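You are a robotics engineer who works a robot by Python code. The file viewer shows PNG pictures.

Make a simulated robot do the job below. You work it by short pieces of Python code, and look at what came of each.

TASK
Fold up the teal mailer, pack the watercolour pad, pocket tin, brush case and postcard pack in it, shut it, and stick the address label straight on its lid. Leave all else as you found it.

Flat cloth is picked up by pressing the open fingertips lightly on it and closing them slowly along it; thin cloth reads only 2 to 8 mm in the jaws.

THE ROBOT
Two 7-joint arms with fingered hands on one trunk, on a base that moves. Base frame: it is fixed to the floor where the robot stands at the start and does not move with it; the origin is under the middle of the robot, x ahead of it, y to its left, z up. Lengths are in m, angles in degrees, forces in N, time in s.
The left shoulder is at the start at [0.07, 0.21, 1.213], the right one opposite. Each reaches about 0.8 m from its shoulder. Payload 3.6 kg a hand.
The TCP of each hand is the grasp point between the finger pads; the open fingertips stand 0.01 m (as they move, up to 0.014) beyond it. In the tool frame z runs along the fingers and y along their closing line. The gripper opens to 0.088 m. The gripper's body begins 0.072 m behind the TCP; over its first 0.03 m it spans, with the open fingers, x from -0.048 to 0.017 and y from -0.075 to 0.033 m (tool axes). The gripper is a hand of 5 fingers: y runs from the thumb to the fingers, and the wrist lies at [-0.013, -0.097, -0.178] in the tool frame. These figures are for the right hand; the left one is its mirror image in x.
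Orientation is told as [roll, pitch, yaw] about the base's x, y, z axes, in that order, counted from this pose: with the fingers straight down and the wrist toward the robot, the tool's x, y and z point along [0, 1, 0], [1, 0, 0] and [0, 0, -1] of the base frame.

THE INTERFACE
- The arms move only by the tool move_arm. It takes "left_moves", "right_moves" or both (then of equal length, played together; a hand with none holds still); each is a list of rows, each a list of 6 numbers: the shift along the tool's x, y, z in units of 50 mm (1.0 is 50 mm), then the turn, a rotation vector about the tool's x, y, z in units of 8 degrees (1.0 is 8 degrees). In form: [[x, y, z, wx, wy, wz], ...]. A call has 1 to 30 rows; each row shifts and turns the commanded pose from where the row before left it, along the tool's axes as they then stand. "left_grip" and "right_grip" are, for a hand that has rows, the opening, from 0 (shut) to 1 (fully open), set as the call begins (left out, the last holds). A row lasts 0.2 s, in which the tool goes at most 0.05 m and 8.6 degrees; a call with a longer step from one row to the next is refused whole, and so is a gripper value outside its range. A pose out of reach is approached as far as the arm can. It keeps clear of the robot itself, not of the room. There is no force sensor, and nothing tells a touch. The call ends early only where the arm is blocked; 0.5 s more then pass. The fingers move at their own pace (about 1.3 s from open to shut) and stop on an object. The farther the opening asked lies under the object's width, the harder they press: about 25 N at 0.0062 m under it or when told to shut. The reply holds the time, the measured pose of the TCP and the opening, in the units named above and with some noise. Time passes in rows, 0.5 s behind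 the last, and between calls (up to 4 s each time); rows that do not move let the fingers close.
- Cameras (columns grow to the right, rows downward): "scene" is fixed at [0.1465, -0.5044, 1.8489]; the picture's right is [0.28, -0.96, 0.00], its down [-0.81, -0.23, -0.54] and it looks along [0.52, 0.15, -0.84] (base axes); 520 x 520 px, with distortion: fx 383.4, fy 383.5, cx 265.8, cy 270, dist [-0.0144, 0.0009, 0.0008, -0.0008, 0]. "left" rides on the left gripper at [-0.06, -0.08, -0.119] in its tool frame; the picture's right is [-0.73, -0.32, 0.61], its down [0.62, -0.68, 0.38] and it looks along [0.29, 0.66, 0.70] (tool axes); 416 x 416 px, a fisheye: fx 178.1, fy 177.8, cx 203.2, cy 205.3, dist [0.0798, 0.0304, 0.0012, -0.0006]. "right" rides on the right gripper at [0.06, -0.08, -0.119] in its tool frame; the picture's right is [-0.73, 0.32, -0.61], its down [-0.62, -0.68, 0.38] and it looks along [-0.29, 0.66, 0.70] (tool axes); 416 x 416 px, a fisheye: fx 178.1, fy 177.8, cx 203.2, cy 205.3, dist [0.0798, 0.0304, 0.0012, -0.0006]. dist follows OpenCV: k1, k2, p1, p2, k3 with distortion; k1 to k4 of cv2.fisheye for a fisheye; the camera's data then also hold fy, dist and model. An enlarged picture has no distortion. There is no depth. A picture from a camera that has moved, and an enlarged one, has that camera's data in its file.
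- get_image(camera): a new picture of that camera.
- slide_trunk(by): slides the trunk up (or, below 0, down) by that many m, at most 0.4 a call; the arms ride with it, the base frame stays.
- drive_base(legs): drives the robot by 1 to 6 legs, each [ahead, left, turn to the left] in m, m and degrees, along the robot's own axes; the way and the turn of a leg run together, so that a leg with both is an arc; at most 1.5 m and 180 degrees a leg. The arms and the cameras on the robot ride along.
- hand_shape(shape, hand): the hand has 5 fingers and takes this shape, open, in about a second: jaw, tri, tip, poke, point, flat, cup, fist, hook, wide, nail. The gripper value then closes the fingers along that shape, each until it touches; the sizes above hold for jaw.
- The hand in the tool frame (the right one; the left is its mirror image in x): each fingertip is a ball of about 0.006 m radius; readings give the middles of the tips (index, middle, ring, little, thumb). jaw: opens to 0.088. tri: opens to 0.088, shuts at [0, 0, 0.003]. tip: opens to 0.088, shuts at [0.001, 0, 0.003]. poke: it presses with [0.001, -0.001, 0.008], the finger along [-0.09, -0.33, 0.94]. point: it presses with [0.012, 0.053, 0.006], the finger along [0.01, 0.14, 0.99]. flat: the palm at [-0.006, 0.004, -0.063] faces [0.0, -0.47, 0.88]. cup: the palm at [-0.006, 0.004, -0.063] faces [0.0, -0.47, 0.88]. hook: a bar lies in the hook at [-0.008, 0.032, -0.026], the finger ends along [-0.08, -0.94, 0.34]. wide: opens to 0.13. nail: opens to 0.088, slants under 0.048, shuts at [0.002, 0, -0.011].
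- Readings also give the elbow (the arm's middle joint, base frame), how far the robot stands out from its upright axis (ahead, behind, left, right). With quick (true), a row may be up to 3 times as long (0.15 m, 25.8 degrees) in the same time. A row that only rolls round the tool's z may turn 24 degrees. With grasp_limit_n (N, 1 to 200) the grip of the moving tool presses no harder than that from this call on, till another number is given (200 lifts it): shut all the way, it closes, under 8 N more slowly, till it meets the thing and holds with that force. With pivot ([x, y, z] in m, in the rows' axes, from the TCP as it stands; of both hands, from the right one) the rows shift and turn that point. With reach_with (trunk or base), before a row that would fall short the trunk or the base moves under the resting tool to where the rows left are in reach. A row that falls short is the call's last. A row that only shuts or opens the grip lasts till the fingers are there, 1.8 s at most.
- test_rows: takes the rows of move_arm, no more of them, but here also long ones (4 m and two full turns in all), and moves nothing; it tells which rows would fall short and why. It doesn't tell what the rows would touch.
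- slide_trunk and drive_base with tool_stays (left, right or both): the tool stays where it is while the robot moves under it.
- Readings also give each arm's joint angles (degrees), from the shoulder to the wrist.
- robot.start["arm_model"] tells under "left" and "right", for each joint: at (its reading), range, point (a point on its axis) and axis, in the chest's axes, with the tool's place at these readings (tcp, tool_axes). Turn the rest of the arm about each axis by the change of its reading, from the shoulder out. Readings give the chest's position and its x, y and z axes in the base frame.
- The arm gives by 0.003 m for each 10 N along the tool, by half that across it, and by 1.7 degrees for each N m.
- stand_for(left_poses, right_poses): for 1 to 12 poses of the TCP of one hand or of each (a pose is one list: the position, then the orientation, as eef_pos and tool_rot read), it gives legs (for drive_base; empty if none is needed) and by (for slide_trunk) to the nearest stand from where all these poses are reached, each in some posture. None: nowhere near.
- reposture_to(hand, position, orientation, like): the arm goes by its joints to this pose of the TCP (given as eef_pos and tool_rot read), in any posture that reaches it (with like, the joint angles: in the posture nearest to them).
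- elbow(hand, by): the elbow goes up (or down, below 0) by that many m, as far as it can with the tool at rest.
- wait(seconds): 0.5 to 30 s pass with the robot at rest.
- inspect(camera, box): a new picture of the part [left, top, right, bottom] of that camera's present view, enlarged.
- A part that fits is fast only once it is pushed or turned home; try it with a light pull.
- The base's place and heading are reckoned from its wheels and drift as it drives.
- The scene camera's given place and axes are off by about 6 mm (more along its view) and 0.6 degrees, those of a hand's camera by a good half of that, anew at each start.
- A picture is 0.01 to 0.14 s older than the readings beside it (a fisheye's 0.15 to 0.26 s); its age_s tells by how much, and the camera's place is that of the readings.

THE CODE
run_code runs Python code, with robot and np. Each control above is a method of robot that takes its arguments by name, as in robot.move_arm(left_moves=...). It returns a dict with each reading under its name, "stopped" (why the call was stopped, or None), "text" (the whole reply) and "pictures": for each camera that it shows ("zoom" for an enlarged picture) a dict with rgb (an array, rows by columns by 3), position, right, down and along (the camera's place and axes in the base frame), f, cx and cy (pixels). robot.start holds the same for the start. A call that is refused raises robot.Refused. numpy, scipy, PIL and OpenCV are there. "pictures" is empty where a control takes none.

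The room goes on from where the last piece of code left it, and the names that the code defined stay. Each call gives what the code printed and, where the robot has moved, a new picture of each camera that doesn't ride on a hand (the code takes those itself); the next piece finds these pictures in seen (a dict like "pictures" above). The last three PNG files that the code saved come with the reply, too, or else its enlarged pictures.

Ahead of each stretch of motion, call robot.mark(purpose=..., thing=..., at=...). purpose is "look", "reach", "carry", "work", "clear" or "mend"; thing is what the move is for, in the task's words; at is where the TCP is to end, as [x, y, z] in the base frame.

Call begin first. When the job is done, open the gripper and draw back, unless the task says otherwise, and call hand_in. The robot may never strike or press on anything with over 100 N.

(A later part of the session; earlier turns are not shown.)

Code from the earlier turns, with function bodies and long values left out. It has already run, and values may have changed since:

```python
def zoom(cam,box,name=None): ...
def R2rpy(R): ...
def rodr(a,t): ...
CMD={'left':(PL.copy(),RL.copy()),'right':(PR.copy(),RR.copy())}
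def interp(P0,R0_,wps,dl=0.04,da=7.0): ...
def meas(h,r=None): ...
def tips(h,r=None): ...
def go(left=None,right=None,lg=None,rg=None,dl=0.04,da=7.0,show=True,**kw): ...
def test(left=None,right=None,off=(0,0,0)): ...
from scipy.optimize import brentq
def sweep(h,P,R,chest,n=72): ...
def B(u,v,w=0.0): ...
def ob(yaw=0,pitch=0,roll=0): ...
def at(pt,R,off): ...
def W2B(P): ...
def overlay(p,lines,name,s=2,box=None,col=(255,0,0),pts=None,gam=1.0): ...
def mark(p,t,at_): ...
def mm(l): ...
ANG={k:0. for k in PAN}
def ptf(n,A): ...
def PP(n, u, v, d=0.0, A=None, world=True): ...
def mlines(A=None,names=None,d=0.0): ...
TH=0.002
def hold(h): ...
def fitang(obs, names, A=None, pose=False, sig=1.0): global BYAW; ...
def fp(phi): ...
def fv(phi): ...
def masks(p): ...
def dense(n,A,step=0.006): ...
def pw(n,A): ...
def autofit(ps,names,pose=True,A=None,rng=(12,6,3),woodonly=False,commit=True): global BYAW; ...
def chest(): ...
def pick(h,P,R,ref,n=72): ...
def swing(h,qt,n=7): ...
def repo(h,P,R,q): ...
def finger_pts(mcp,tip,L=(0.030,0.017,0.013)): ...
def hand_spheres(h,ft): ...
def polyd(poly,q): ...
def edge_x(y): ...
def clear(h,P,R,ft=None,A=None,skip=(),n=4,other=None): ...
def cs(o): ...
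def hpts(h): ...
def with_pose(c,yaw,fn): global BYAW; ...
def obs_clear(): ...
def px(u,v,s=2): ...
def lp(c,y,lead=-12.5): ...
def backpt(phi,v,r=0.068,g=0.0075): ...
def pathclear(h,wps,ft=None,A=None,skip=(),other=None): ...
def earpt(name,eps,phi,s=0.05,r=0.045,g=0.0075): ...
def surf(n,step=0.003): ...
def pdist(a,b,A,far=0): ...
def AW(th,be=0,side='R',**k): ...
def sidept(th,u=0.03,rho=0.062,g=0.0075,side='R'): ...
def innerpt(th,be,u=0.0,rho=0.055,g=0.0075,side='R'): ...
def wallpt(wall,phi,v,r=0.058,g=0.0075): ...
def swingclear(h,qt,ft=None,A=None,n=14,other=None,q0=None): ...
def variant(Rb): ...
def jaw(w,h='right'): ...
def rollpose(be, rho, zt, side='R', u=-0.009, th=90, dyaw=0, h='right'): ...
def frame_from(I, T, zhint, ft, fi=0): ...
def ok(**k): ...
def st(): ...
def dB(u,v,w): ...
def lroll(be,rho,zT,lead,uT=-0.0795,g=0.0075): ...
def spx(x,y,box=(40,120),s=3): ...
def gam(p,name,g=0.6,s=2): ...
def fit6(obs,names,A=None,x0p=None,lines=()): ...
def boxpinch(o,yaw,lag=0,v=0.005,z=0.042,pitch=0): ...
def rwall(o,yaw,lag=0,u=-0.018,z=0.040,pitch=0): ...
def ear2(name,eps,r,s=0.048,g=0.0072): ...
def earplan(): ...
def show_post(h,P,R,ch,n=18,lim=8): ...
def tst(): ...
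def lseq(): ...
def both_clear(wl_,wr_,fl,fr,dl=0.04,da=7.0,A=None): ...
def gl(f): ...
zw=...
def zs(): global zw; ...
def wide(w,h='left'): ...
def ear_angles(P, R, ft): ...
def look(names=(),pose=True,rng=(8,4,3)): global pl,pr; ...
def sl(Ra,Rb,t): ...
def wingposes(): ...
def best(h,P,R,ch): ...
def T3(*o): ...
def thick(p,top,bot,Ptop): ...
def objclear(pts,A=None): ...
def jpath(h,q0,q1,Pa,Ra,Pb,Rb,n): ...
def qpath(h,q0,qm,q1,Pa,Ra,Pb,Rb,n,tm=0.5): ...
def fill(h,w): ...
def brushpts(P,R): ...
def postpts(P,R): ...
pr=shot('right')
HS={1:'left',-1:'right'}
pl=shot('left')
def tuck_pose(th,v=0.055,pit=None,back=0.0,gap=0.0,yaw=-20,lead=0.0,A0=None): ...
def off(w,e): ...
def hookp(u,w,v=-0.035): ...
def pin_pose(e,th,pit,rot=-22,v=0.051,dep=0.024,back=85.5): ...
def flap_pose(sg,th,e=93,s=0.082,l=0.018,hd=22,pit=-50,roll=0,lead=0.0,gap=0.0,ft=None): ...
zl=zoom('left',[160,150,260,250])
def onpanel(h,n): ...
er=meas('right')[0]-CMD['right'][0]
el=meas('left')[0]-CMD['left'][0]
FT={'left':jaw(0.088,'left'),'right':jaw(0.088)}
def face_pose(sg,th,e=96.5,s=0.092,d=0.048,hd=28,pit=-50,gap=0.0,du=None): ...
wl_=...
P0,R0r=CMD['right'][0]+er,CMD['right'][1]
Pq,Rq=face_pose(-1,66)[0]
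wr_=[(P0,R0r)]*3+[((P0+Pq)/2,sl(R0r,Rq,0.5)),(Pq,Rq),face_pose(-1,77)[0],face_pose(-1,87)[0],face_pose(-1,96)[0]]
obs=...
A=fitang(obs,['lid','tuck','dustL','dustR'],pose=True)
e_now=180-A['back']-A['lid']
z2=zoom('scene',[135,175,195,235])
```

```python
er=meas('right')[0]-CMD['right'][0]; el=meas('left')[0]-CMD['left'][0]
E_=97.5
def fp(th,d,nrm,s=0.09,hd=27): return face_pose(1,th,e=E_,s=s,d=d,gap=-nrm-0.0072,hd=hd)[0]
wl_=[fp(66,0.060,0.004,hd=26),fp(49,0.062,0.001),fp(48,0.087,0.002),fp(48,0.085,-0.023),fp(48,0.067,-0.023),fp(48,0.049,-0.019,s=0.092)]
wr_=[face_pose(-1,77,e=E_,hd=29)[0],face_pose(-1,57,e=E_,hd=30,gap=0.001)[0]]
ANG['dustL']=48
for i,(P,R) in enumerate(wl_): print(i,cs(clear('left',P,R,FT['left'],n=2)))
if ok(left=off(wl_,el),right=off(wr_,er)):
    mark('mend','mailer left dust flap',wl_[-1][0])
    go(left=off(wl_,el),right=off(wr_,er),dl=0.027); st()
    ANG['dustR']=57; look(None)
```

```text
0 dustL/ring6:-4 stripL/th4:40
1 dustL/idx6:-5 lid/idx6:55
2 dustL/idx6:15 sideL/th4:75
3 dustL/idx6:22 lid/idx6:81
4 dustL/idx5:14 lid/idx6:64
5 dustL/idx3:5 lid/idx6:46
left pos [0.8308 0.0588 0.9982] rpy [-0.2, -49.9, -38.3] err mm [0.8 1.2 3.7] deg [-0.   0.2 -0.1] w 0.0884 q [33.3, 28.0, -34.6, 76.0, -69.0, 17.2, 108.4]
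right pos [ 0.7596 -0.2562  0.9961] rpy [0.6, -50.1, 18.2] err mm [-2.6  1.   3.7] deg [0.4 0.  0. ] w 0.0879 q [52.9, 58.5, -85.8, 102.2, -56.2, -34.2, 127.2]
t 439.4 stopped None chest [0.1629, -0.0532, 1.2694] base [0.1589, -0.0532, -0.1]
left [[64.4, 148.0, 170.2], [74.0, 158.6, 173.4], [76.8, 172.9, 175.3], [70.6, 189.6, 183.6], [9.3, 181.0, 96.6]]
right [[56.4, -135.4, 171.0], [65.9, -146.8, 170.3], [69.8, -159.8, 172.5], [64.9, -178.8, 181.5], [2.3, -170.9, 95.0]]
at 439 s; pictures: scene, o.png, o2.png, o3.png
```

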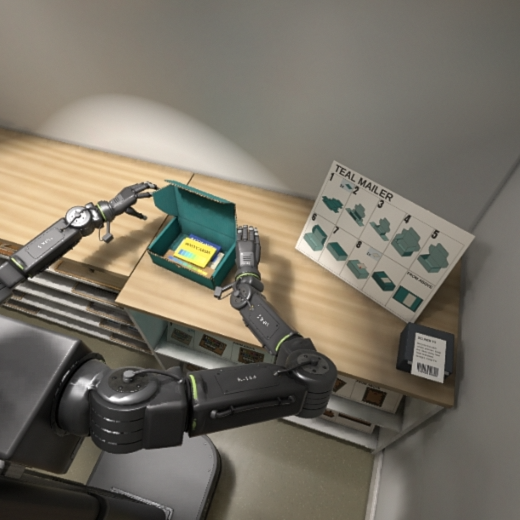

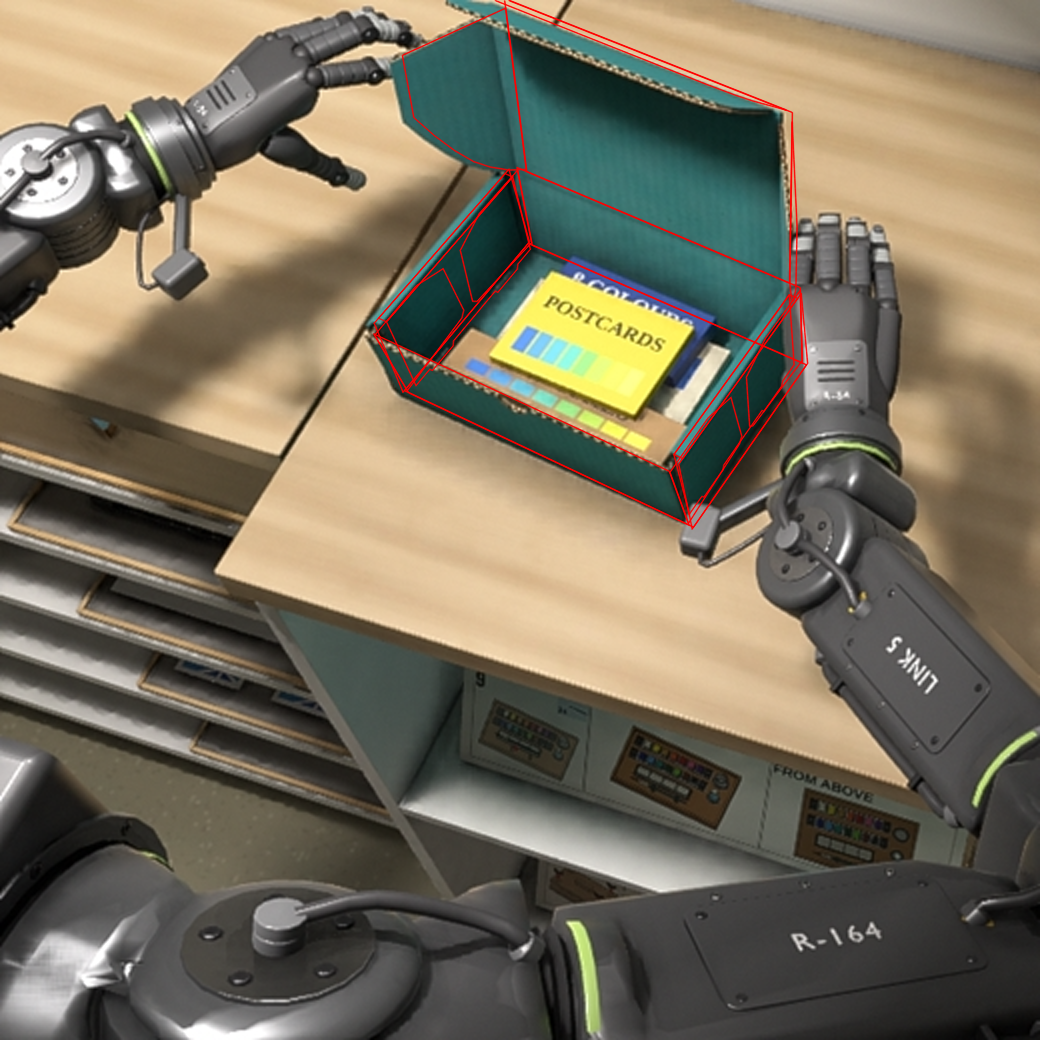

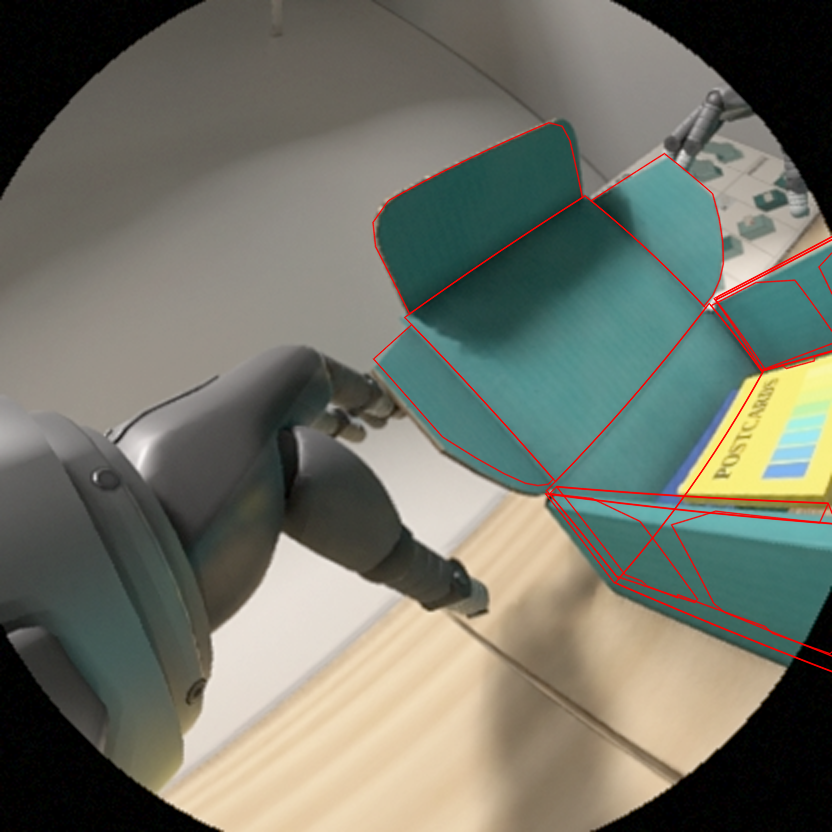

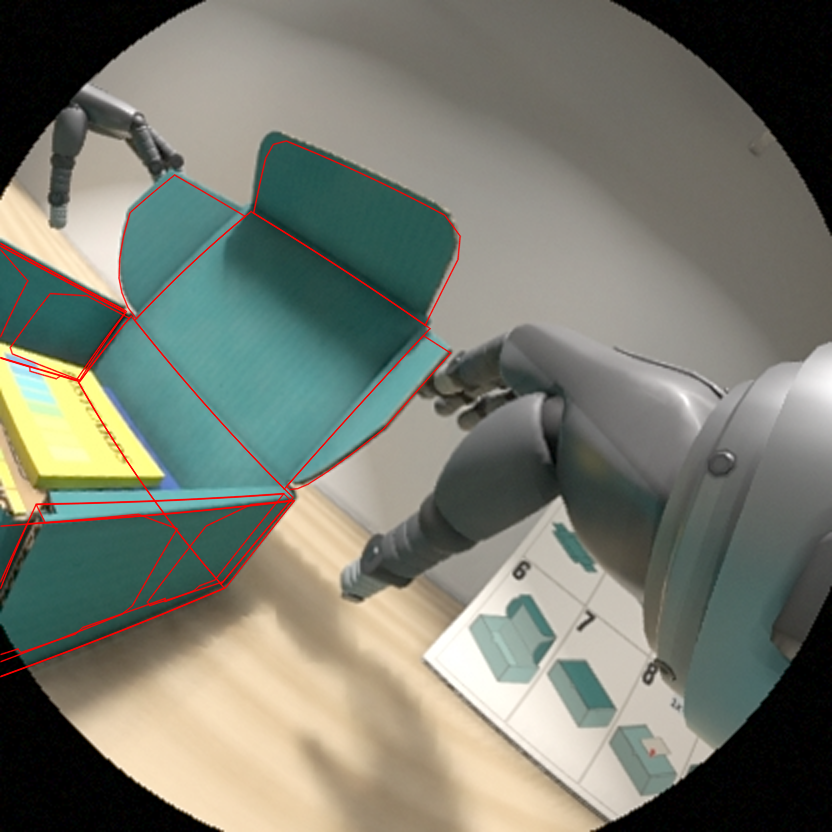

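```python
obs=[(zw,px(397,392),'base',(-71.5,112.8)),(zw,px(365,333),'front',(-145,109.5)),(zw,px(670,470),'front',(-145,-109.5)),(zw,px(689,525),'base',(-71.5,-112.8)),(zw,px(391,61),'dustL',(255.5,167.5)),(zw,px(403,122),'dustL',(207,167.5)),(zw,px(781,112),'lid',(285,-101.7)),
(pl,px(667,154),'dustR',(255.5,-167.5)),(pl,px(714,194),'dustR',(207,-167.5)),(pr,px(169,173),'dustL',(255.5,167.5)),(pr,px(127,211),'dustL',(207,167.5)),(pr,px(226,587),'base',(71.5,-112.8)),(pr,px(449,352),'dustR',(255.5,-167.5)),(pr,px(385,429),'dustR',(207,-167.5)),(pr,px(458,254),'tuck',(334,-97.5)),(pr,px(259,149),'tuck',(334,97.5))]
A=fitang(obs,['lid','tuck','dustL','dustR'],pose=True); ANG.update(A); e_now=180-A['back']-A['lid']; print(e_now)
print(onpanel('left','dustL')[:2],onpanel('right','dustR')[:2])
er=meas('right')[0]-CMD['right'][0]; el=meas('left')[0]-CMD['left'][0]
E_=96
wl_=[face_pose(1,t,e=E_,hd=26,gap=g,d=0.047)[0] for t,g in ((52,0.006),(62,0.001),(73,0),(85,0),(96,0))]
wr_=[face_pose(-1,t,e=E_,hd=28,d=0.047,du=0.002)[0] for t in (58,63,73,85,96)]
def closeB(sg,es): return [face_pose(sg,96,e=e_,hd=26 if sg>0 else 28,d=0.047,pit=np.interp(e_,[36,96],[-36,-50]),du=0 if sg>0 else 0.002)[0] for e_ in es]
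es=(88,80,72,64,56,48,41,36)
print(ok(left=off(wl_+closeB(1,es),el),right=off(wr_+closeB(-1,es),er)))
if ok(left=off(wl_,el),right=off(wr_,er)):
    mark('work','mailer dust flaps',wr_[-1][0])
    go(left=off(wl_,el),right=off(wr_,er),dl=0.025); st()
    ANG['dustL']=ANG['dustR']=96; look(None)
```

```text
{'lid': np.float64(-2.3), 'tuck': np.float64(47.1), 'dustL': np.float64(46.6), 'dustR': np.float64(54.2)} [ 0.7597 -0.0946  0.8615] -10.69 res [ 1.4  0.2  2.1  1.4 -1.5  0.1  1.1  0.5  0.7 -0.9  1.2 -0.9  1.4  0.9
 -0.5 -0.3 -0.4  0.3 -0.7 -1.4 -1.6 -0.9 -2.6 -1.3 -0.2  1.  -2.2  1.5
 -1.7 -0.7  1.   1.1]
96.8026720975992
[[239.1 146.8 -17.1]
 [243.4 147.2 -31.1]] [[ 238.6 -149.2  -10.8]
 [ 239.  -148.3  -25.6]]
True
left pos [0.796  0.0258 0.9941] rpy [-0.3, -49.9, -36.5] err mm [2.2 3.2 0.3] deg [-0.1  0.2 -0. ] w 0.0897 q [40.3, 37.9, -59.0, 87.4, -69.4, -4.8, 122.9]
right pos [ 0.7528 -0.2201  0.9972] rpy [0.2, -50.1, 17.4] err mm [-1.2  0.1  3.5] deg [ 0.2 -0.1  0.2] w 0.087 q [54.6, 54.8, -88.7, 105.6, -48.8, -40.9, 118.6]
t 440.9 stopped None chest [0.1631, -0.0531, 1.2697] base [0.1589, -0.0532, -0.1]
left [[41.5, 105.5, 170.3], [49.4, 117.8, 169.3], [51.9, 132.2, 171.1], [45.5, 148.8, 179.4], [-15.8, 138.9, 92.5]]
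right [[43.4, -106.7, 171.7], [52.3, -116.0, 171.4], [55.9, -129.1, 173.7], [50.4, -147.9, 182.8], [-11.8, -138.5, 96.0]]
at 441 s; pictures: scene, o.png, o2.png, o3.png
```

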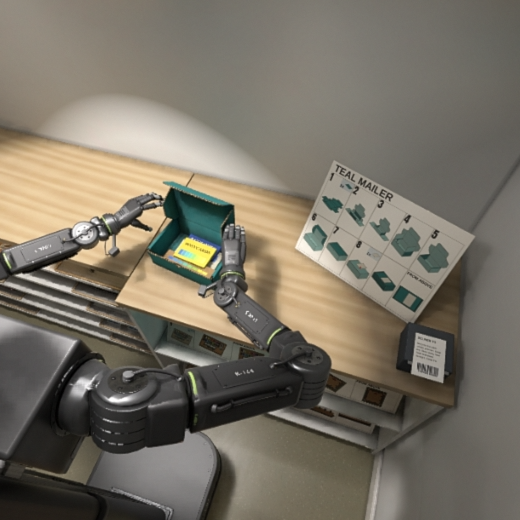

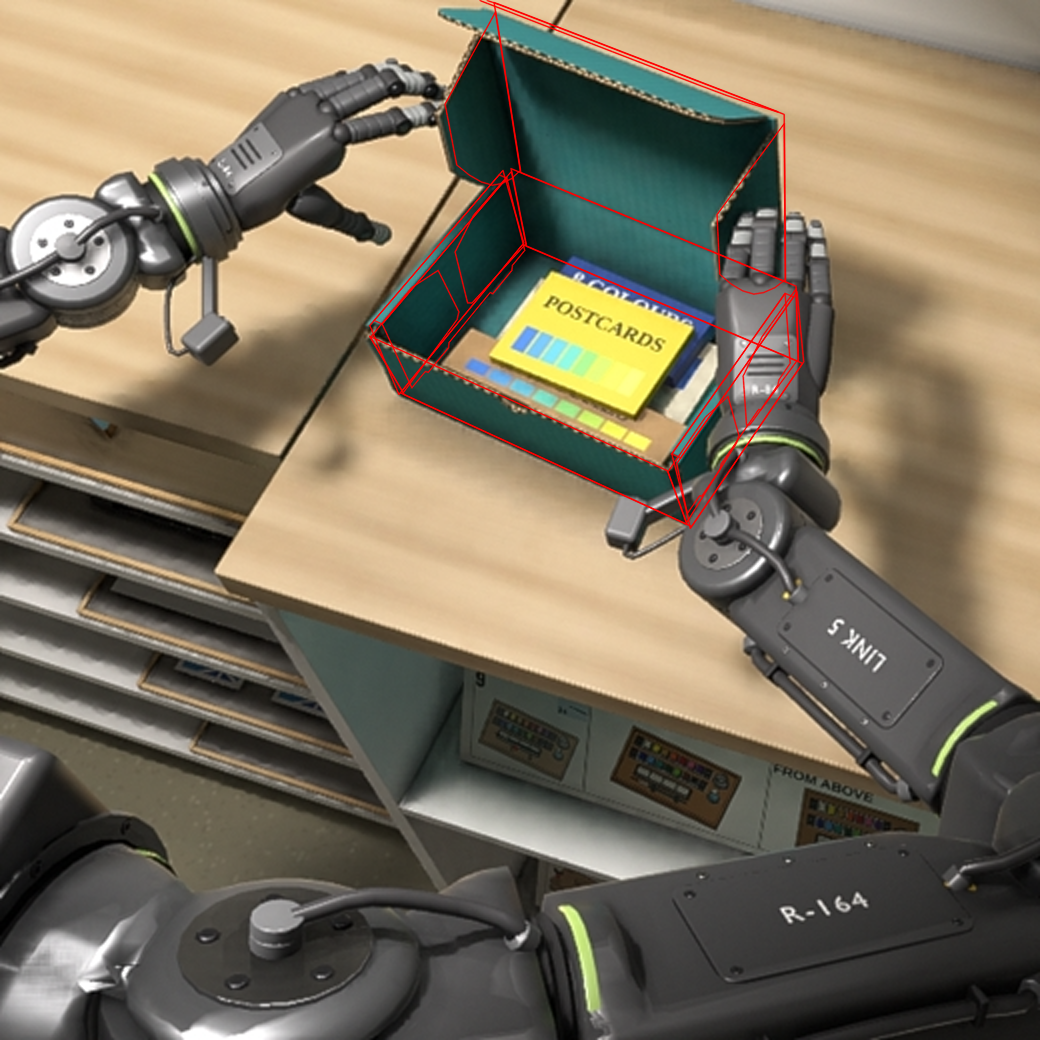

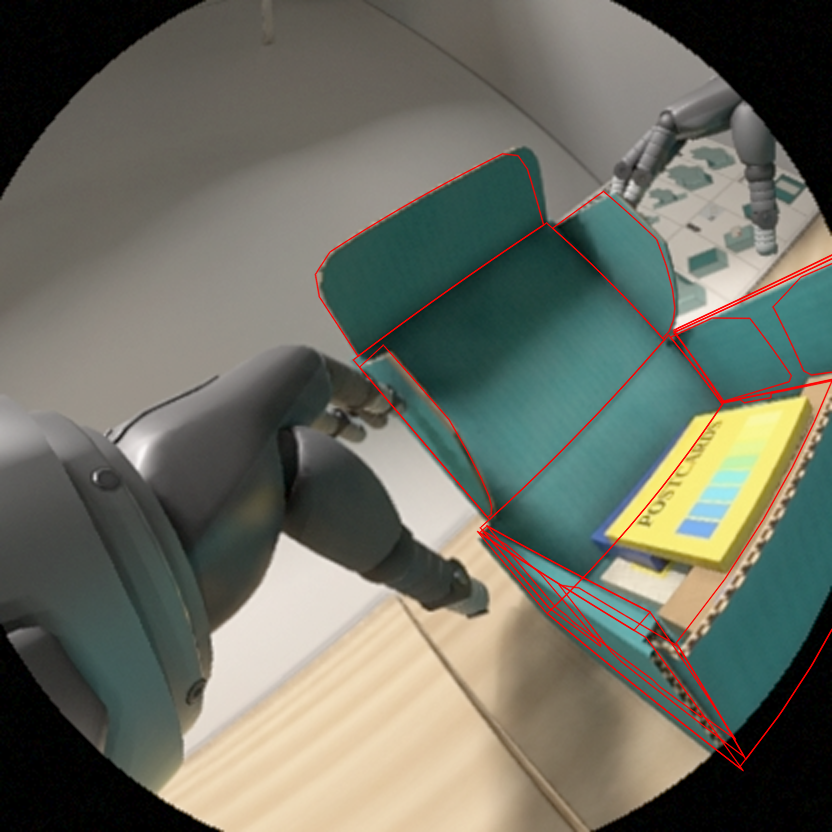

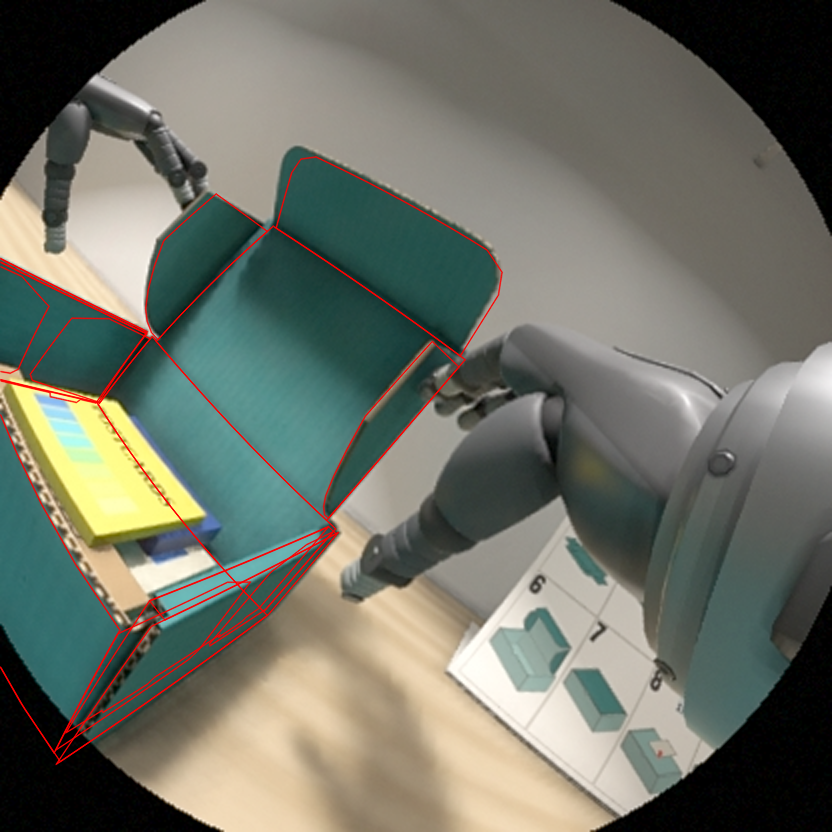

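```python
er=meas('right')[0]-CMD['right'][0]; el=meas('left')[0]-CMD['left'][0]
es=(89,82,75,68,61)
wl_=closeB(1,es); wr_=closeB(-1,es)
if ok(left=off(wl_,el),right=off(wr_,er)):
    mark('work','mailer lid',closeB(-1,(36,))[0][0])
    go(left=off(wl_,el),right=off(wr_,er),dl=0.025); st()
    ANG['lid']=180-ANG['back']-59; look(None)
```

```text
left pos [0.7416 0.0355 0.965 ] rpy [-0.4, -41.7, -36.4] err mm [0.8 2.9 1.8] deg [-0.2  0.3  0. ] w 0.0898 q [52.8, 48.5, -84.3, 99.1, -47.5, -18.1, 113.6]
right pos [ 0.6978 -0.2109  0.9644] rpy [0.2, -42.1, 17.6] err mm [-2.6  0.7  4.4] deg [ 0.2 -0.2  0.4] w 0.086 q [52.1, 57.5, -91.7, 114.1, -40.0, -44.8, 109.2]
t 442.7 stopped None chest [0.1616, -0.0518, 1.2683] base [0.1589, -0.0532, -0.1]
left [[-9.3, 103.0, 135.1], [-2.6, 115.0, 134.5], [1.4, 129.4, 137.1], [-3.9, 145.5, 147.1], [-74.5, 140.7, 69.1]]
right [[-8.2, -103.8, 134.8], [0.6, -114.9, 133.3], [4.5, -127.8, 136.0], [0.3, -145.9, 146.9], [-72.0, -143.7, 68.4]]
at 443 s; pictures: scene, o.png, o2.png, o3.png
```

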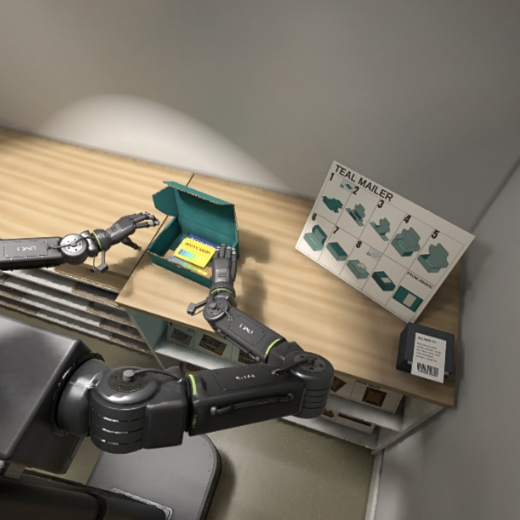

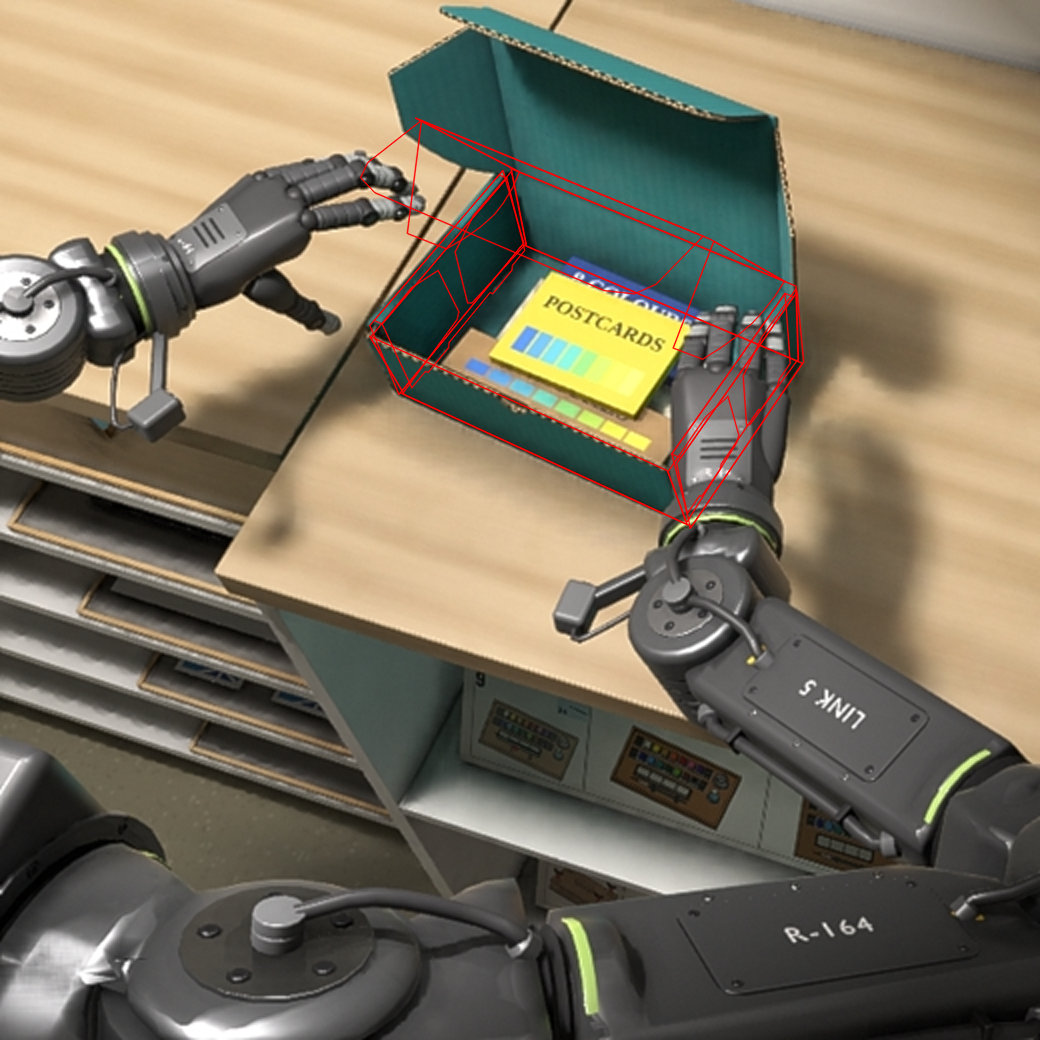

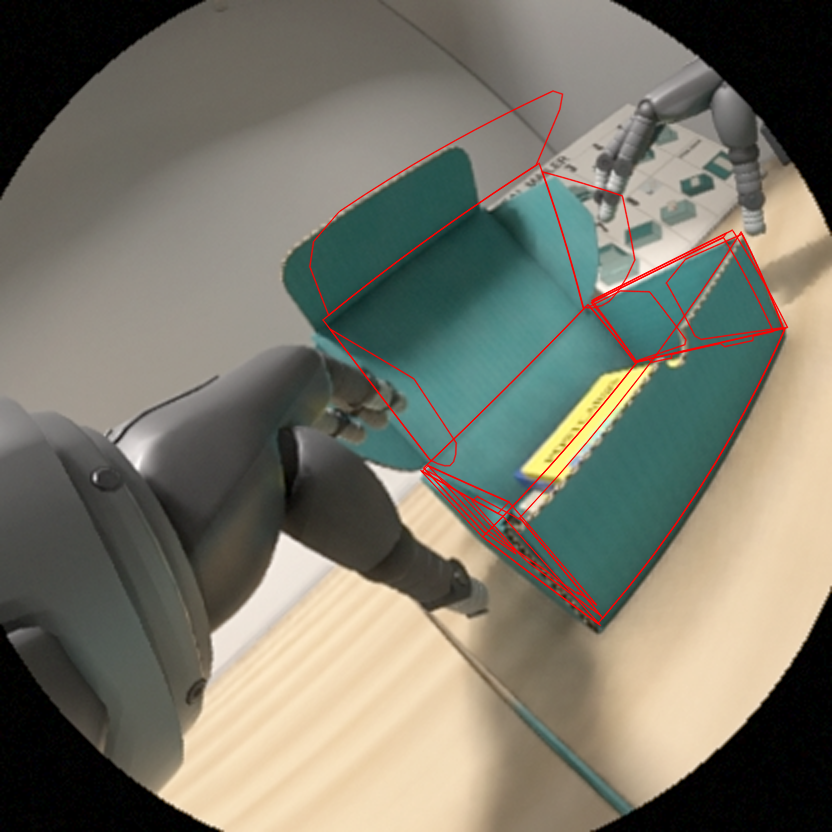

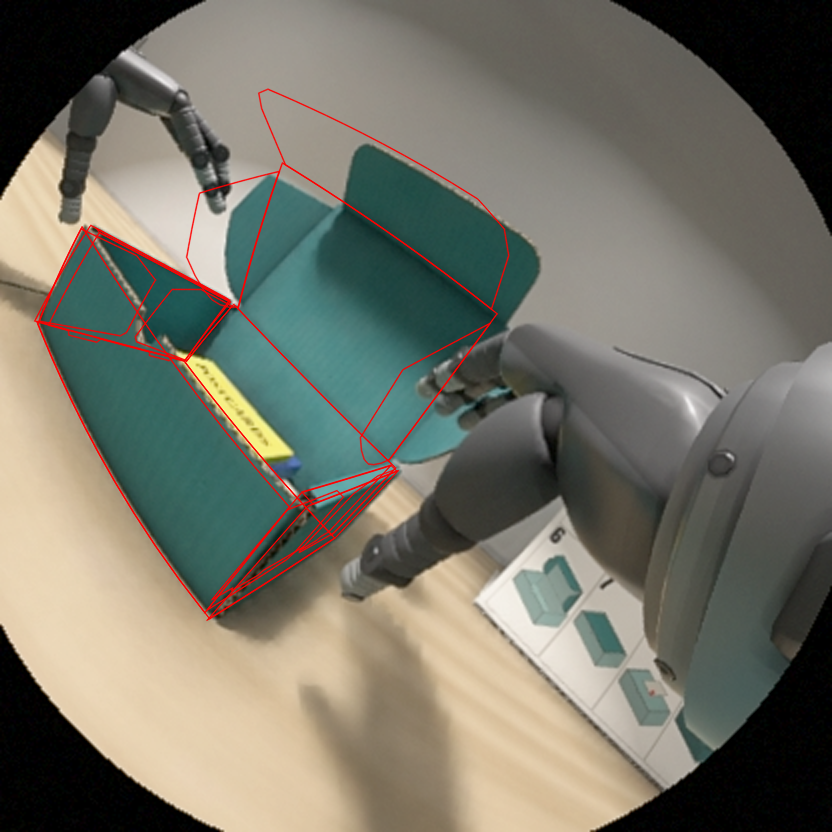

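```python
obs=[(zw,px(397,392),'base',(-71.5,112.8)),(zw,px(365,333),'front',(-145,109.5)),(zw,px(670,470),'front',(-145,-109.5)),(zw,px(689,525),'base',(-71.5,-112.8)),(zw,px(389,75),'dustL',(255.5,167.5)),(zw,px(404,131),'dustL',(207,167.5)),(zw,px(776,118),'lid',(285,-101.7)),(zw,px(794,233),'dustR',(255.5,-167.5)),
(pl,px(556,177),'dustR',(255.5,-167.5)),(pl,px(593,213),'dustR',(207,-167.5)),(pr,px(271,175),'dustL',(255.5,167.5)),(pr,px(233,210),'dustL',(207,167.5)),(pr,px(213,617),'base',(-71.5,-112.8)),(pr,px(539,275),'tuck',(334,-97.5)),(pr,px(351,160),'tuck',(334,97.5)),(pr,px(38,322),'base',(-71.5,112.8))]
A=dict(ANG); A.update(lid=0,dustL=48,dustR=48)
A=fitang(obs,['lid','tuck','dustL','dustR'],A=A,pose=True); ANG.update(A); print(180-A['back']-A['lid'])
ch=chest()
def gpose(sg,th,e,yaw=22,pit=-8,roll=28,s=0.108,d=0.030,w=0.036,rot=1.0,gap=0.0,du=None,e0=92):
    A=dict(ANG); A['dustL']=A['dustR']=th; A['lid']=180-A['back']-e; n='dustL' if sg>0 else 'dustR'
    R=rodr(dB(0,1,0),np.radians(-(e0-e)*rot))@ob(-sg*yaw,pit,-sg*roll); ft=jaw(w,HS[sg])
    T=PP(n,0.1465+s,sg*(0.1017+d),-(0.0072+gap),A)+dB((0.002 if sg<0 else 0) if du is None else du,0,0)
    return at(T,R,ft[4]),A,ft
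def onp(P,R,ft,n,A):
    Rn,t=ptf(n,A); return ((W2B(P+ft@R.T)-[0,0,TH/2]-t)@Rn*1000).round(0)
for yaw,pit,roll in ((22,0,28),(22,-15,28),(15,-15,35),(30,-15,35),(22,-25,35)):
    w=brentq(lambda w: (lambda g:onp(*g[0],g[2],'lid',g[1])[:3,2].max()+7.5)(gpose(1,95,92,yaw,pit,roll,w=w)),0.0,0.088,xtol=3e-4)
    (P,R),A,ft=gpose(1,95,92,yaw,pit,roll,w=w); print((yaw,pit,roll),'w %.3f'%w,np.round(R2rpy(R)),onp(P,R,ft,'lid',A)[:3].tolist(),cs(clear('left',P,R,ft,A,skip=('th4','idx6'),n=4)))
    for e_ in (92,60,35):
        for sg in (1,-1):
            (P,R),A,ft=gpose(sg,95,e_,yaw,pit,roll,w=w); s=[x for x in sweep(HS[sg],P,R,ch,36) if x[1][5]<0 and x[0]>8 and x[1][2]<0]
            print('   ',e_,sg,cs([c for c in clear(HS[sg],P,R,ft,A,n=9) if c[1][:4] not in ('dust','lid','tuck')][:1]),[(int(x[1][0]),int(x[0])) for x in s][::2])
```

```text
{'lid': np.float64(0.1), 'tuck': np.float64(48.5), 'dustL': np.float64(53.7), 'dustR': np.float64(52.6)} [ 0.7609 -0.0939  0.8615] -10.52 res [ 1.2 -0.4  2.   0.8 -1.4 -0.9  1.1 -0.5  0.7 -1.   0.9  0.5  1.  -0.2
  0.4  0.7 -1.6 -2.4 -0.6 -0.7 -1.9 -1.7 -2.4  0.1 -1.5 -0.7 -1.3  1.4
  1.2 -1.5 -0.5 -0.6]
94.41364382216986
(22, 0, 28) w 0.031 [-28.   0. -33.] [[258.0, 86.0, -8.0], [251.0, 97.0, -13.0], [247.0, 110.0, -18.0]] dustL/th3:5 lid/idx5:5 tuck/th0:14 back/ring6:95
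    92 1 back/ring6:95 [(70, 8), (72, 13), (75, 17), (80, 22), (84, 25)]
    92 -1 back/ring6:95 [(104, 16), (91, 40), (76, 37), (62, 25), (53, 13)]
    60 1 stripL/th4:70 [(32, 13), (34, 24), (39, 36), (49, 49), (64, 59), (80, 44), (95, 15)]
    60 -1 stripR/th4:70 [(104, 10), (83, 38), (57, 38), (36, 38), (24, 37), (19, 27)]
    35 1 stripL/th4:29 [(15, 22), (17, 36), (23, 48), (33, 21), (59, 8), (76, 8)]
    35 -1 stripR/th4:29 [(87, 11), (66, 35), (39, 36), (19, 36), (7, 36), (2, 36)]
(22, -15, 28) w 0.033 [-28. -15. -33.] [[270.0, 86.0, -8.0], [263.0, 96.0, -14.0], [260.0, 109.0, -21.0]] lid/idx5:4 dustL/th3:5 tuck/idx5:7 stripL/th3:106
    92 1 stripL/th4:101 [(56, 11), (59, 19), (64, 27), (71, 36), (79, 33)]
    92 -1 stripR/th4:101 [(98, 25), (81, 53), (62, 46), (49, 33), (41, 21), (38, 11)]
    60 1 stripL/th4:70 [(27, 29), (31, 42), (39, 53), (51, 40), (76, 14)]
    60 -1 stripR/th4:70 [(99, 9), (78, 34), (50, 38), (29, 38), (17, 38), (13, 38)]
    35 1 stripL/th2:25 [(16, 30), (19, 32), (39, 9)]
    35 -1 stripR/th2:25 [(80, 12), (60, 28), (36, 32), (16, 26), (2, 15), (0, 33)]
(15, -15, 35) w 0.031 [-35. -15. -26.] [[270.0, 91.0, -8.0], [262.0, 102.0, -13.0], [257.0, 114.0, -18.0]] lid/idx5:4 dustL/th3:6 tuck/idx5:8 sideL/ring6:104
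    92 1 stripL/th4:101 [(53, 14), (56, 22), (61, 31), (69, 40), (78, 28)]
    92 -1 stripR/th4:101 [(104, 11), (89, 38), (69, 58), (52, 44), (41, 32), (36, 20)]
    60 1 stripL/th4:70 [(27, 30), (30, 42), (38, 53), (50, 11), (75, 22), (89, 15)]
    60 -1 stripR/th4:70 [(88, 10), (62, 28), (36, 40), (20, 40), (13, 40), (10, 35)]
    35 1 sideL/th2:24 [(17, 30), (20, 23), (39, 11)]
    35 -1 sideR/th2:24 [(78, 9), (59, 18), (35, 16), (1, 27)]
(30, -15, 35) w 0.037 [-35. -15. -41.] [[271.0, 79.0, -8.0], [263.0, 87.0, -16.0], [258.0, 98.0, -24.0]] lid/idx5:4 dustL/th3:7 tuck/idx5:7 sideL/th3:106
    92 1 stripL/th4:101 []
    92 -1 stripR/th4:101 [(81, 24), (65, 44), (53, 32), (46, 21), (43, 9)]
    60 1 stripL/th4:70 [(35, 18), (38, 30), (45, 42), (56, 23), (90, 20)]
    60 -1 stripR/th4:70 [(55, 13), (34, 45), (23, 45), (18, 36)]
    35 1 stripL/th2:28 [(22, 24), (25, 36), (33, 16), (67, 8)]
    35 -1 sideR/th2:28 [(85, 10), (65, 17), (40, 11), (6, 45), (4, 35)]
(22, -25, 35) w 0.037 [-35. -25. -33.] [[279.0, 86.0, -7.0], [272.0, 95.0, -16.0], [267.0, 106.0, -23.0]] lid/idx5:3 tuck/idx5:3 dustL/th3:6 sideL/th3:105
    92 1 stripL/th4:101 [(54, 12), (55, 20), (59, 28), (65, 36), (73, 20)]
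    92 -1 stripR/th4:101 [(102, 11), (77, 27), (58, 60), (44, 47), (37, 33), (34, 21)]
    60 1 stripL/th4:70 [(29, 27), (32, 39), (40, 28), (66, 16), (80, 25), (91, 9)]
    60 -1 stripR/th4:70 [(27, 12), (16, 44), (12, 44)]
    35 1 sideL/th2:24 [(22, 21), (25, 20), (55, 8)]
    35 -1 sideR/th2:24 [(77, 9), (59, 13), (4, 24)]
at 443 s; pictures: none, as the robot has not moved
```

```python
GK=dict(yaw=18,pit=-10,roll=30,s=0.104,e0=94)
w=brentq(lambda w: (lambda g:onp(*g[0],g[2],'lid',g[1])[:3,2].max()+7.5)(gpose(1,95,94,w=w,**GK)),0.0,0.088,xtol=3e-4); print(w); GK['w']=w=round(w,4)
FG={h:jaw(w,h) for h in ('left','right')}
def gp(sg,th,e=94,**k): return gpose(sg,th,e,**{**GK,**k})[0]
def appr(sg):
    h=HS[sg]; R1=gp(sg,50)[1]; Rc=CMD[h][1]
    return [at(B(-0.055,sg*0.175,0.11),sl(Rc,R1,0.25),FG[h][4]),at(B(-0.005,sg*0.20,0.165),sl(Rc,R1,0.65),FG[h][4]),at(B(0.055,sg*0.175,0.187),R1,FG[h][4]),gp(sg,52,gap=0.012)+(0.02,)]
for sg in (1,-1): print(pathclear(HS[sg],appr(sg),FG[HS[sg]]),[round(clear(HS[sg],*x[:2],FG[HS[sg]],n=1)[0][0]*1000) for x in appr(sg)])
for th in (54,65,80,95):
    (P,R),A,ft=gpose(1,th,94,**GK); print(th,cs(clear('left',P,R,ft,A,skip=('th4',),n=4)))
es=(86,78,70,62,54,46,38,30)
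for e_ in (54,38,30,24):
    (P,R),A,ft=gpose(1,95,e_,**GK); print(e_,np.round(R2rpy(R)),cs([c for c in clear('left',P,R,ft,A,n=12) if c[1][:3] not in ('dus','lid','tuc')][:3]))
er=meas('right')[0]-CMD['right'][0]; el=meas('left')[0]-CMD['left'][0]
W={sg:appr(sg)+[gp(sg,t) for t in (56,75,95)]+[gp(sg,95,e_) for e_ in es] for sg in (1,-1)}
print(test(left=off(W[1],el),right=off(W[-1],er))[:600])
```

```text
0.030913822171733565
dustL/th4:12 at 23/24 [46, 35, 33, 12]
dustR/th4:13 at 22/23 [45, 33, 32, 13]
54 dustL/th2:0 lid/idx6:11 tuck/idx5:22 stripL/th3:104
65 dustL/th3:2 lid/idx6:6 tuck/idx5:18 back/ring6:102
80 lid/idx6:2 dustL/idx6:3 tuck/idx3:13 back/ring6:101
95 lid/idx6:-0 dustL/th3:5 tuck/idx3:10 back/ring6:100
54 [-13. -47. -37.] stripL/th4:58 innerL/th4:58 sideL/th4:58
38 [  2. -61. -49.] sideL/th2:29 stripL/th2:29 innerL/th2:30
30 [ 14. -67. -61.] sideL/th2:13 stripL/th2:13 innerL/th2:15
24 [ 28. -70. -73.] sideL/th2:0 stripL/th2:0 innerL/th2:4
every row is in reach
left fingertips at the last pose, as now bent (base frame): [[0.763, -0.011, 1.027], [0.774, -0.003, 1.029], [0.782, 0.008, 1.031], [0.781, 0.028, 1.037], [0.747, 0.027, 0.937]]
right fingertips at the last pose, as now bent (base frame): [[0.735, -0.172, 1.027], [0.743, -0.183, 1.028], [0.747, -0.197, 1.031], [0.738, -0.215, 1.037], [0.707, -0.202, 0.937]]
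at 443 s; pictures: scene
```

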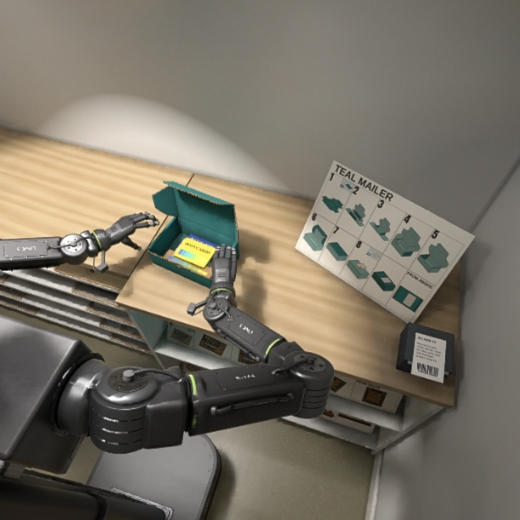

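```python
GK['w']=0.043; GK['d']=0.028; FG={h:jaw(0.043,h) for h in ('left','right')}
Wl,Wr=appr(1),appr(-1)
print(pathclear('left',Wl,FG['left']),pathclear('right',Wr,FG['right']))
mark('mend','mailer dust flaps',Wr[-1][0])
go(left=off(Wl,el),right=off(Wr,er),lg=0.043/0.13,rg=0.043/0.088,dl=0.035); st()
look(None); print(onpanel('left','dustL')[4],onpanel('right','dustR')[4],onpanel('left','lid')[0],onpanel('right','lid')[0])
```

```text
dustL/th4:12 at 23/24 dustR/th4:13 at 22/23
left pos [0.8856 0.0128 1.0449] rpy [-30.1, -10.0, -28.7] err mm [ 3.4  3.6 -1.6] deg [-0.1  0.  -0.2] w 0.0434 q [85.1, 6.5, -121.5, 14.6, -5.0, 51.6, 139.7]
right pos [ 0.8366 -0.2361  1.0478] rpy [30.4, -10.2, 7.7] err mm [-4.7  1.8  3.8] deg [ 0.4 -0.1  0.3] w 0.0429 q [108.8, 33.8, -144.4, 73.7, 26.0, 12.6, 125.0]
t 446.4 stopped None chest [0.1643, -0.0529, 1.2657] base [0.1589, -0.0532, -0.1]
left [[126.8, 114.8, 188.6], [132.0, 125.2, 181.2], [137.3, 136.8, 176.9], [143.8, 152.6, 179.5], [77.2, 135.6, 176.8]]
right [[123.9, -112.6, 190.8], [128.2, -123.3, 184.1], [135.0, -135.6, 179.6], [141.5, -151.1, 182.4], [75.0, -134.1, 179.9]]
[247.2 128.2 -22.6] [ 250.1 -129.6  -19.4] [262.8 114.8 -40.6] [ 264.7 -112.6  -37.6]
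at 446 s; pictures: scene, o.png, o2.png, o3.png
```

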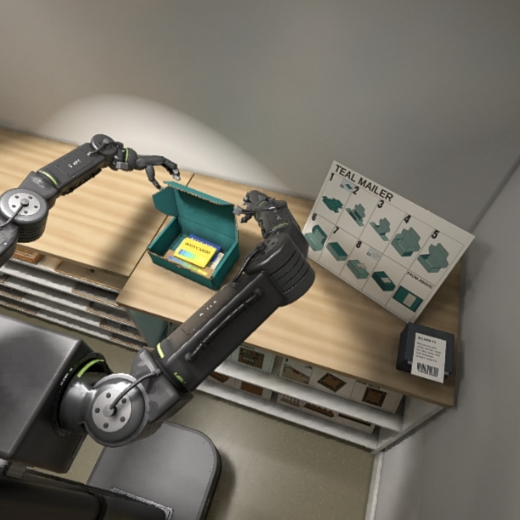

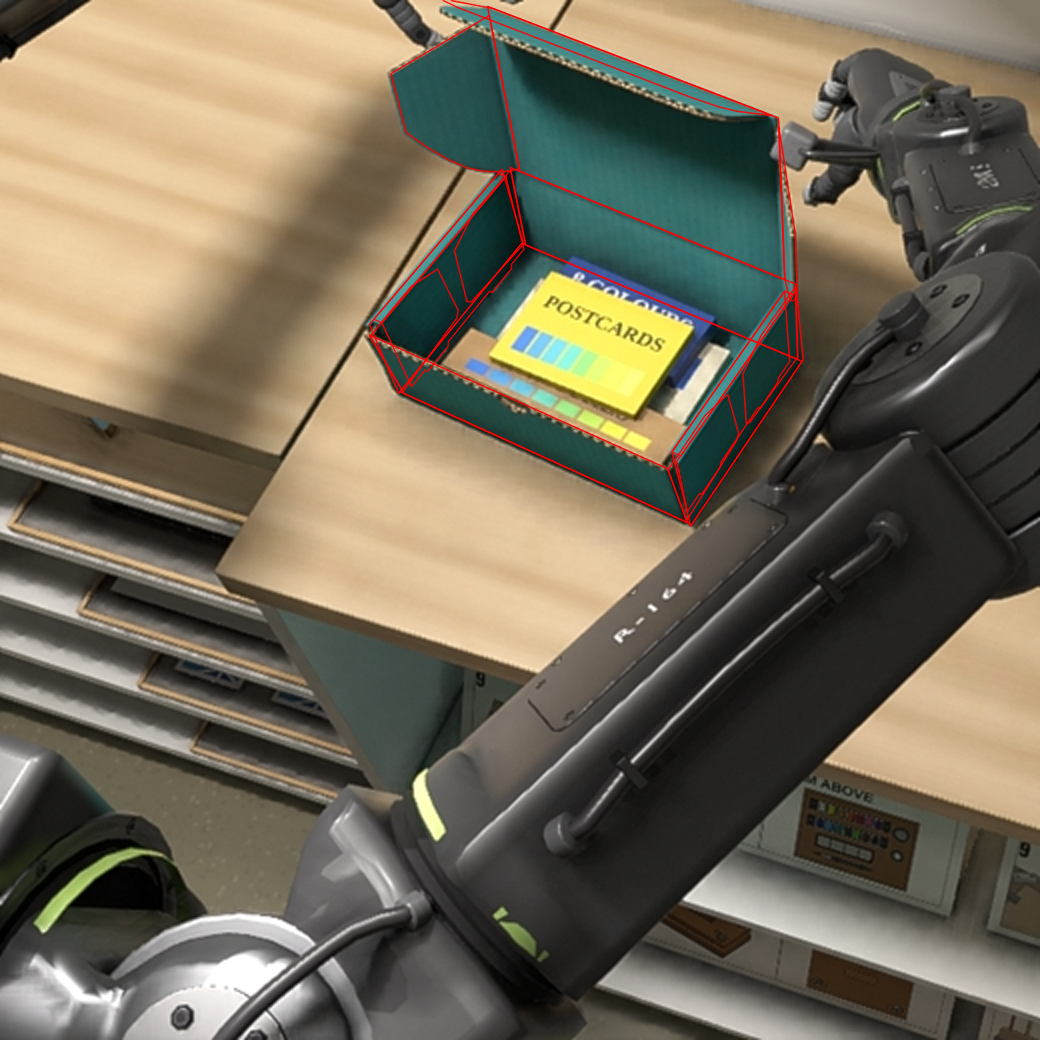

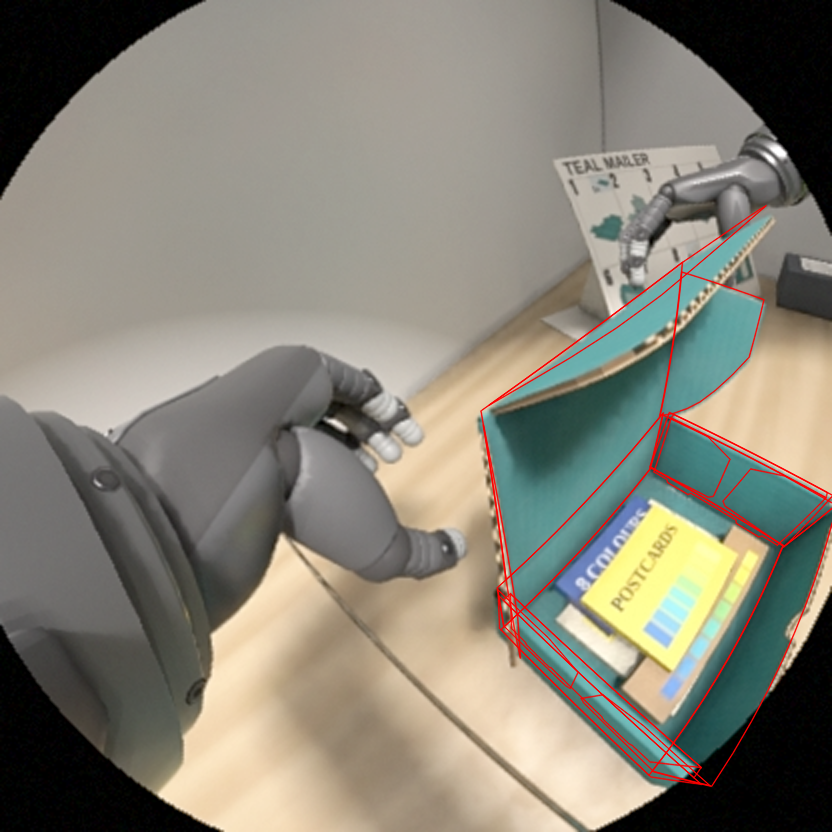

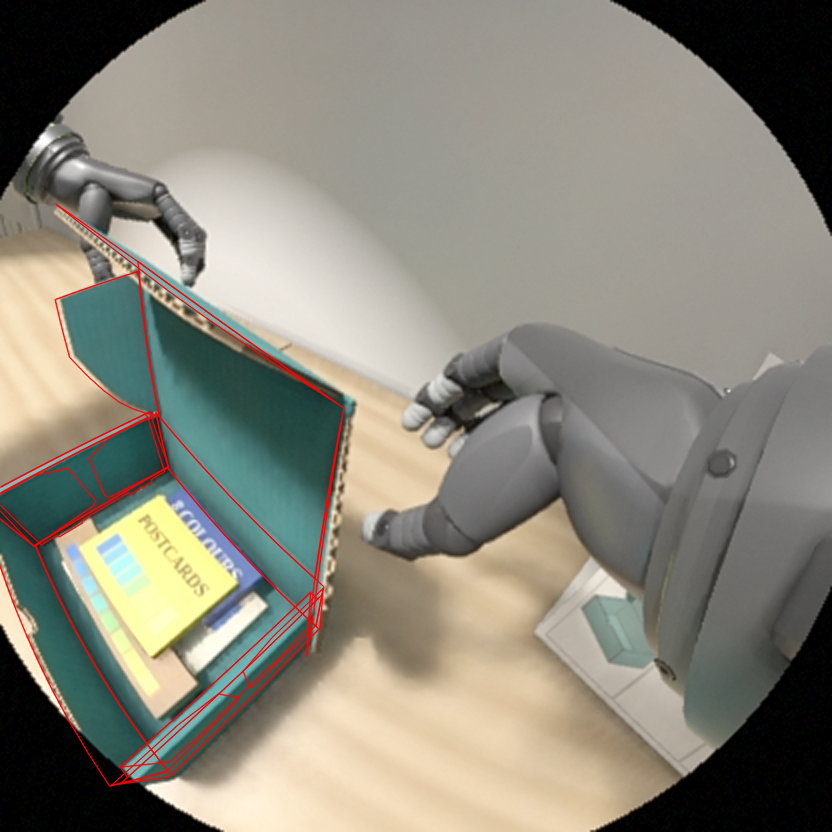

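```python
er=meas('right')[0]-CMD['right'][0]; el=meas('left')[0]-CMD['left'][0]
W={sg:[gp(sg,55,gap=0.002),gp(sg,68,d=0.029),gp(sg,82,d=0.031),gp(sg,96,d=0.033)] for sg in (1,-1)}
def Bp(sg,e_): return gp(sg,96,e_,d=0.041)
print(onp(*Bp(1,94),FG['left'],'lid',gpose(1,96,94)[1])[0])
if ok(left=off(W[1]+[Bp(1,e_) for e_ in es[:-1]],el),right=off(W[-1]+[Bp(-1,e_) for e_ in es[:-1]],er)):
    mark('work','mailer dust flaps',W[-1][-1][0])
    go(left=off(W[1],el),right=off(W[-1],er),dl=0.016); st()
    ANG['dustL']=ANG['dustR']=96
    look(None); print(onpanel('left','dustL')[4],onpanel('right','dustR')[4],onpanel('left','lid')[0],onpanel('right','lid')[0])
```

```text
[266.  84.  -7.]
left pos [ 0.8522 -0.0112  1.0525] rpy [-30.1, -9.9, -28.7] err mm [0.7 4.1 0.9] deg [-0.   0.1 -0.2] w 0.044 q [93.3, 19.3, -119.7, 50.1, -14.3, 32.0, 148.1]
right pos [ 0.8227 -0.2063  1.0518] rpy [30.2, -10.2, 7.6] err mm [-3.1  0.1  5.7] deg [ 0.2 -0.2  0.2] w 0.0435 q [110.1, 33.9, -142.4, 80.3, 26.5, 6.3, 124.2]
t 447.9 stopped None chest [0.1646, -0.0528, 1.2671] base [0.1589, -0.0532, -0.1]
left [[98.3, 85.1, 196.2], [103.6, 95.5, 188.7], [108.8, 107.1, 184.4], [115.3, 122.9, 187.0], [47.8, 107.3, 182.8]]
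right [[104.9, -85.8, 194.7], [109.1, -96.6, 188.2], [115.9, -108.9, 183.6], [122.4, -124.4, 186.5], [55.6, -109.5, 182.8]]
[251.  138.6  -9.5] [ 251.5 -130.6  -10.9] [268.1  85.1 -11.6] [267.2 -85.8 -18.2]
at 448 s; pictures: scene, o.png, o2.png, o3.png
```

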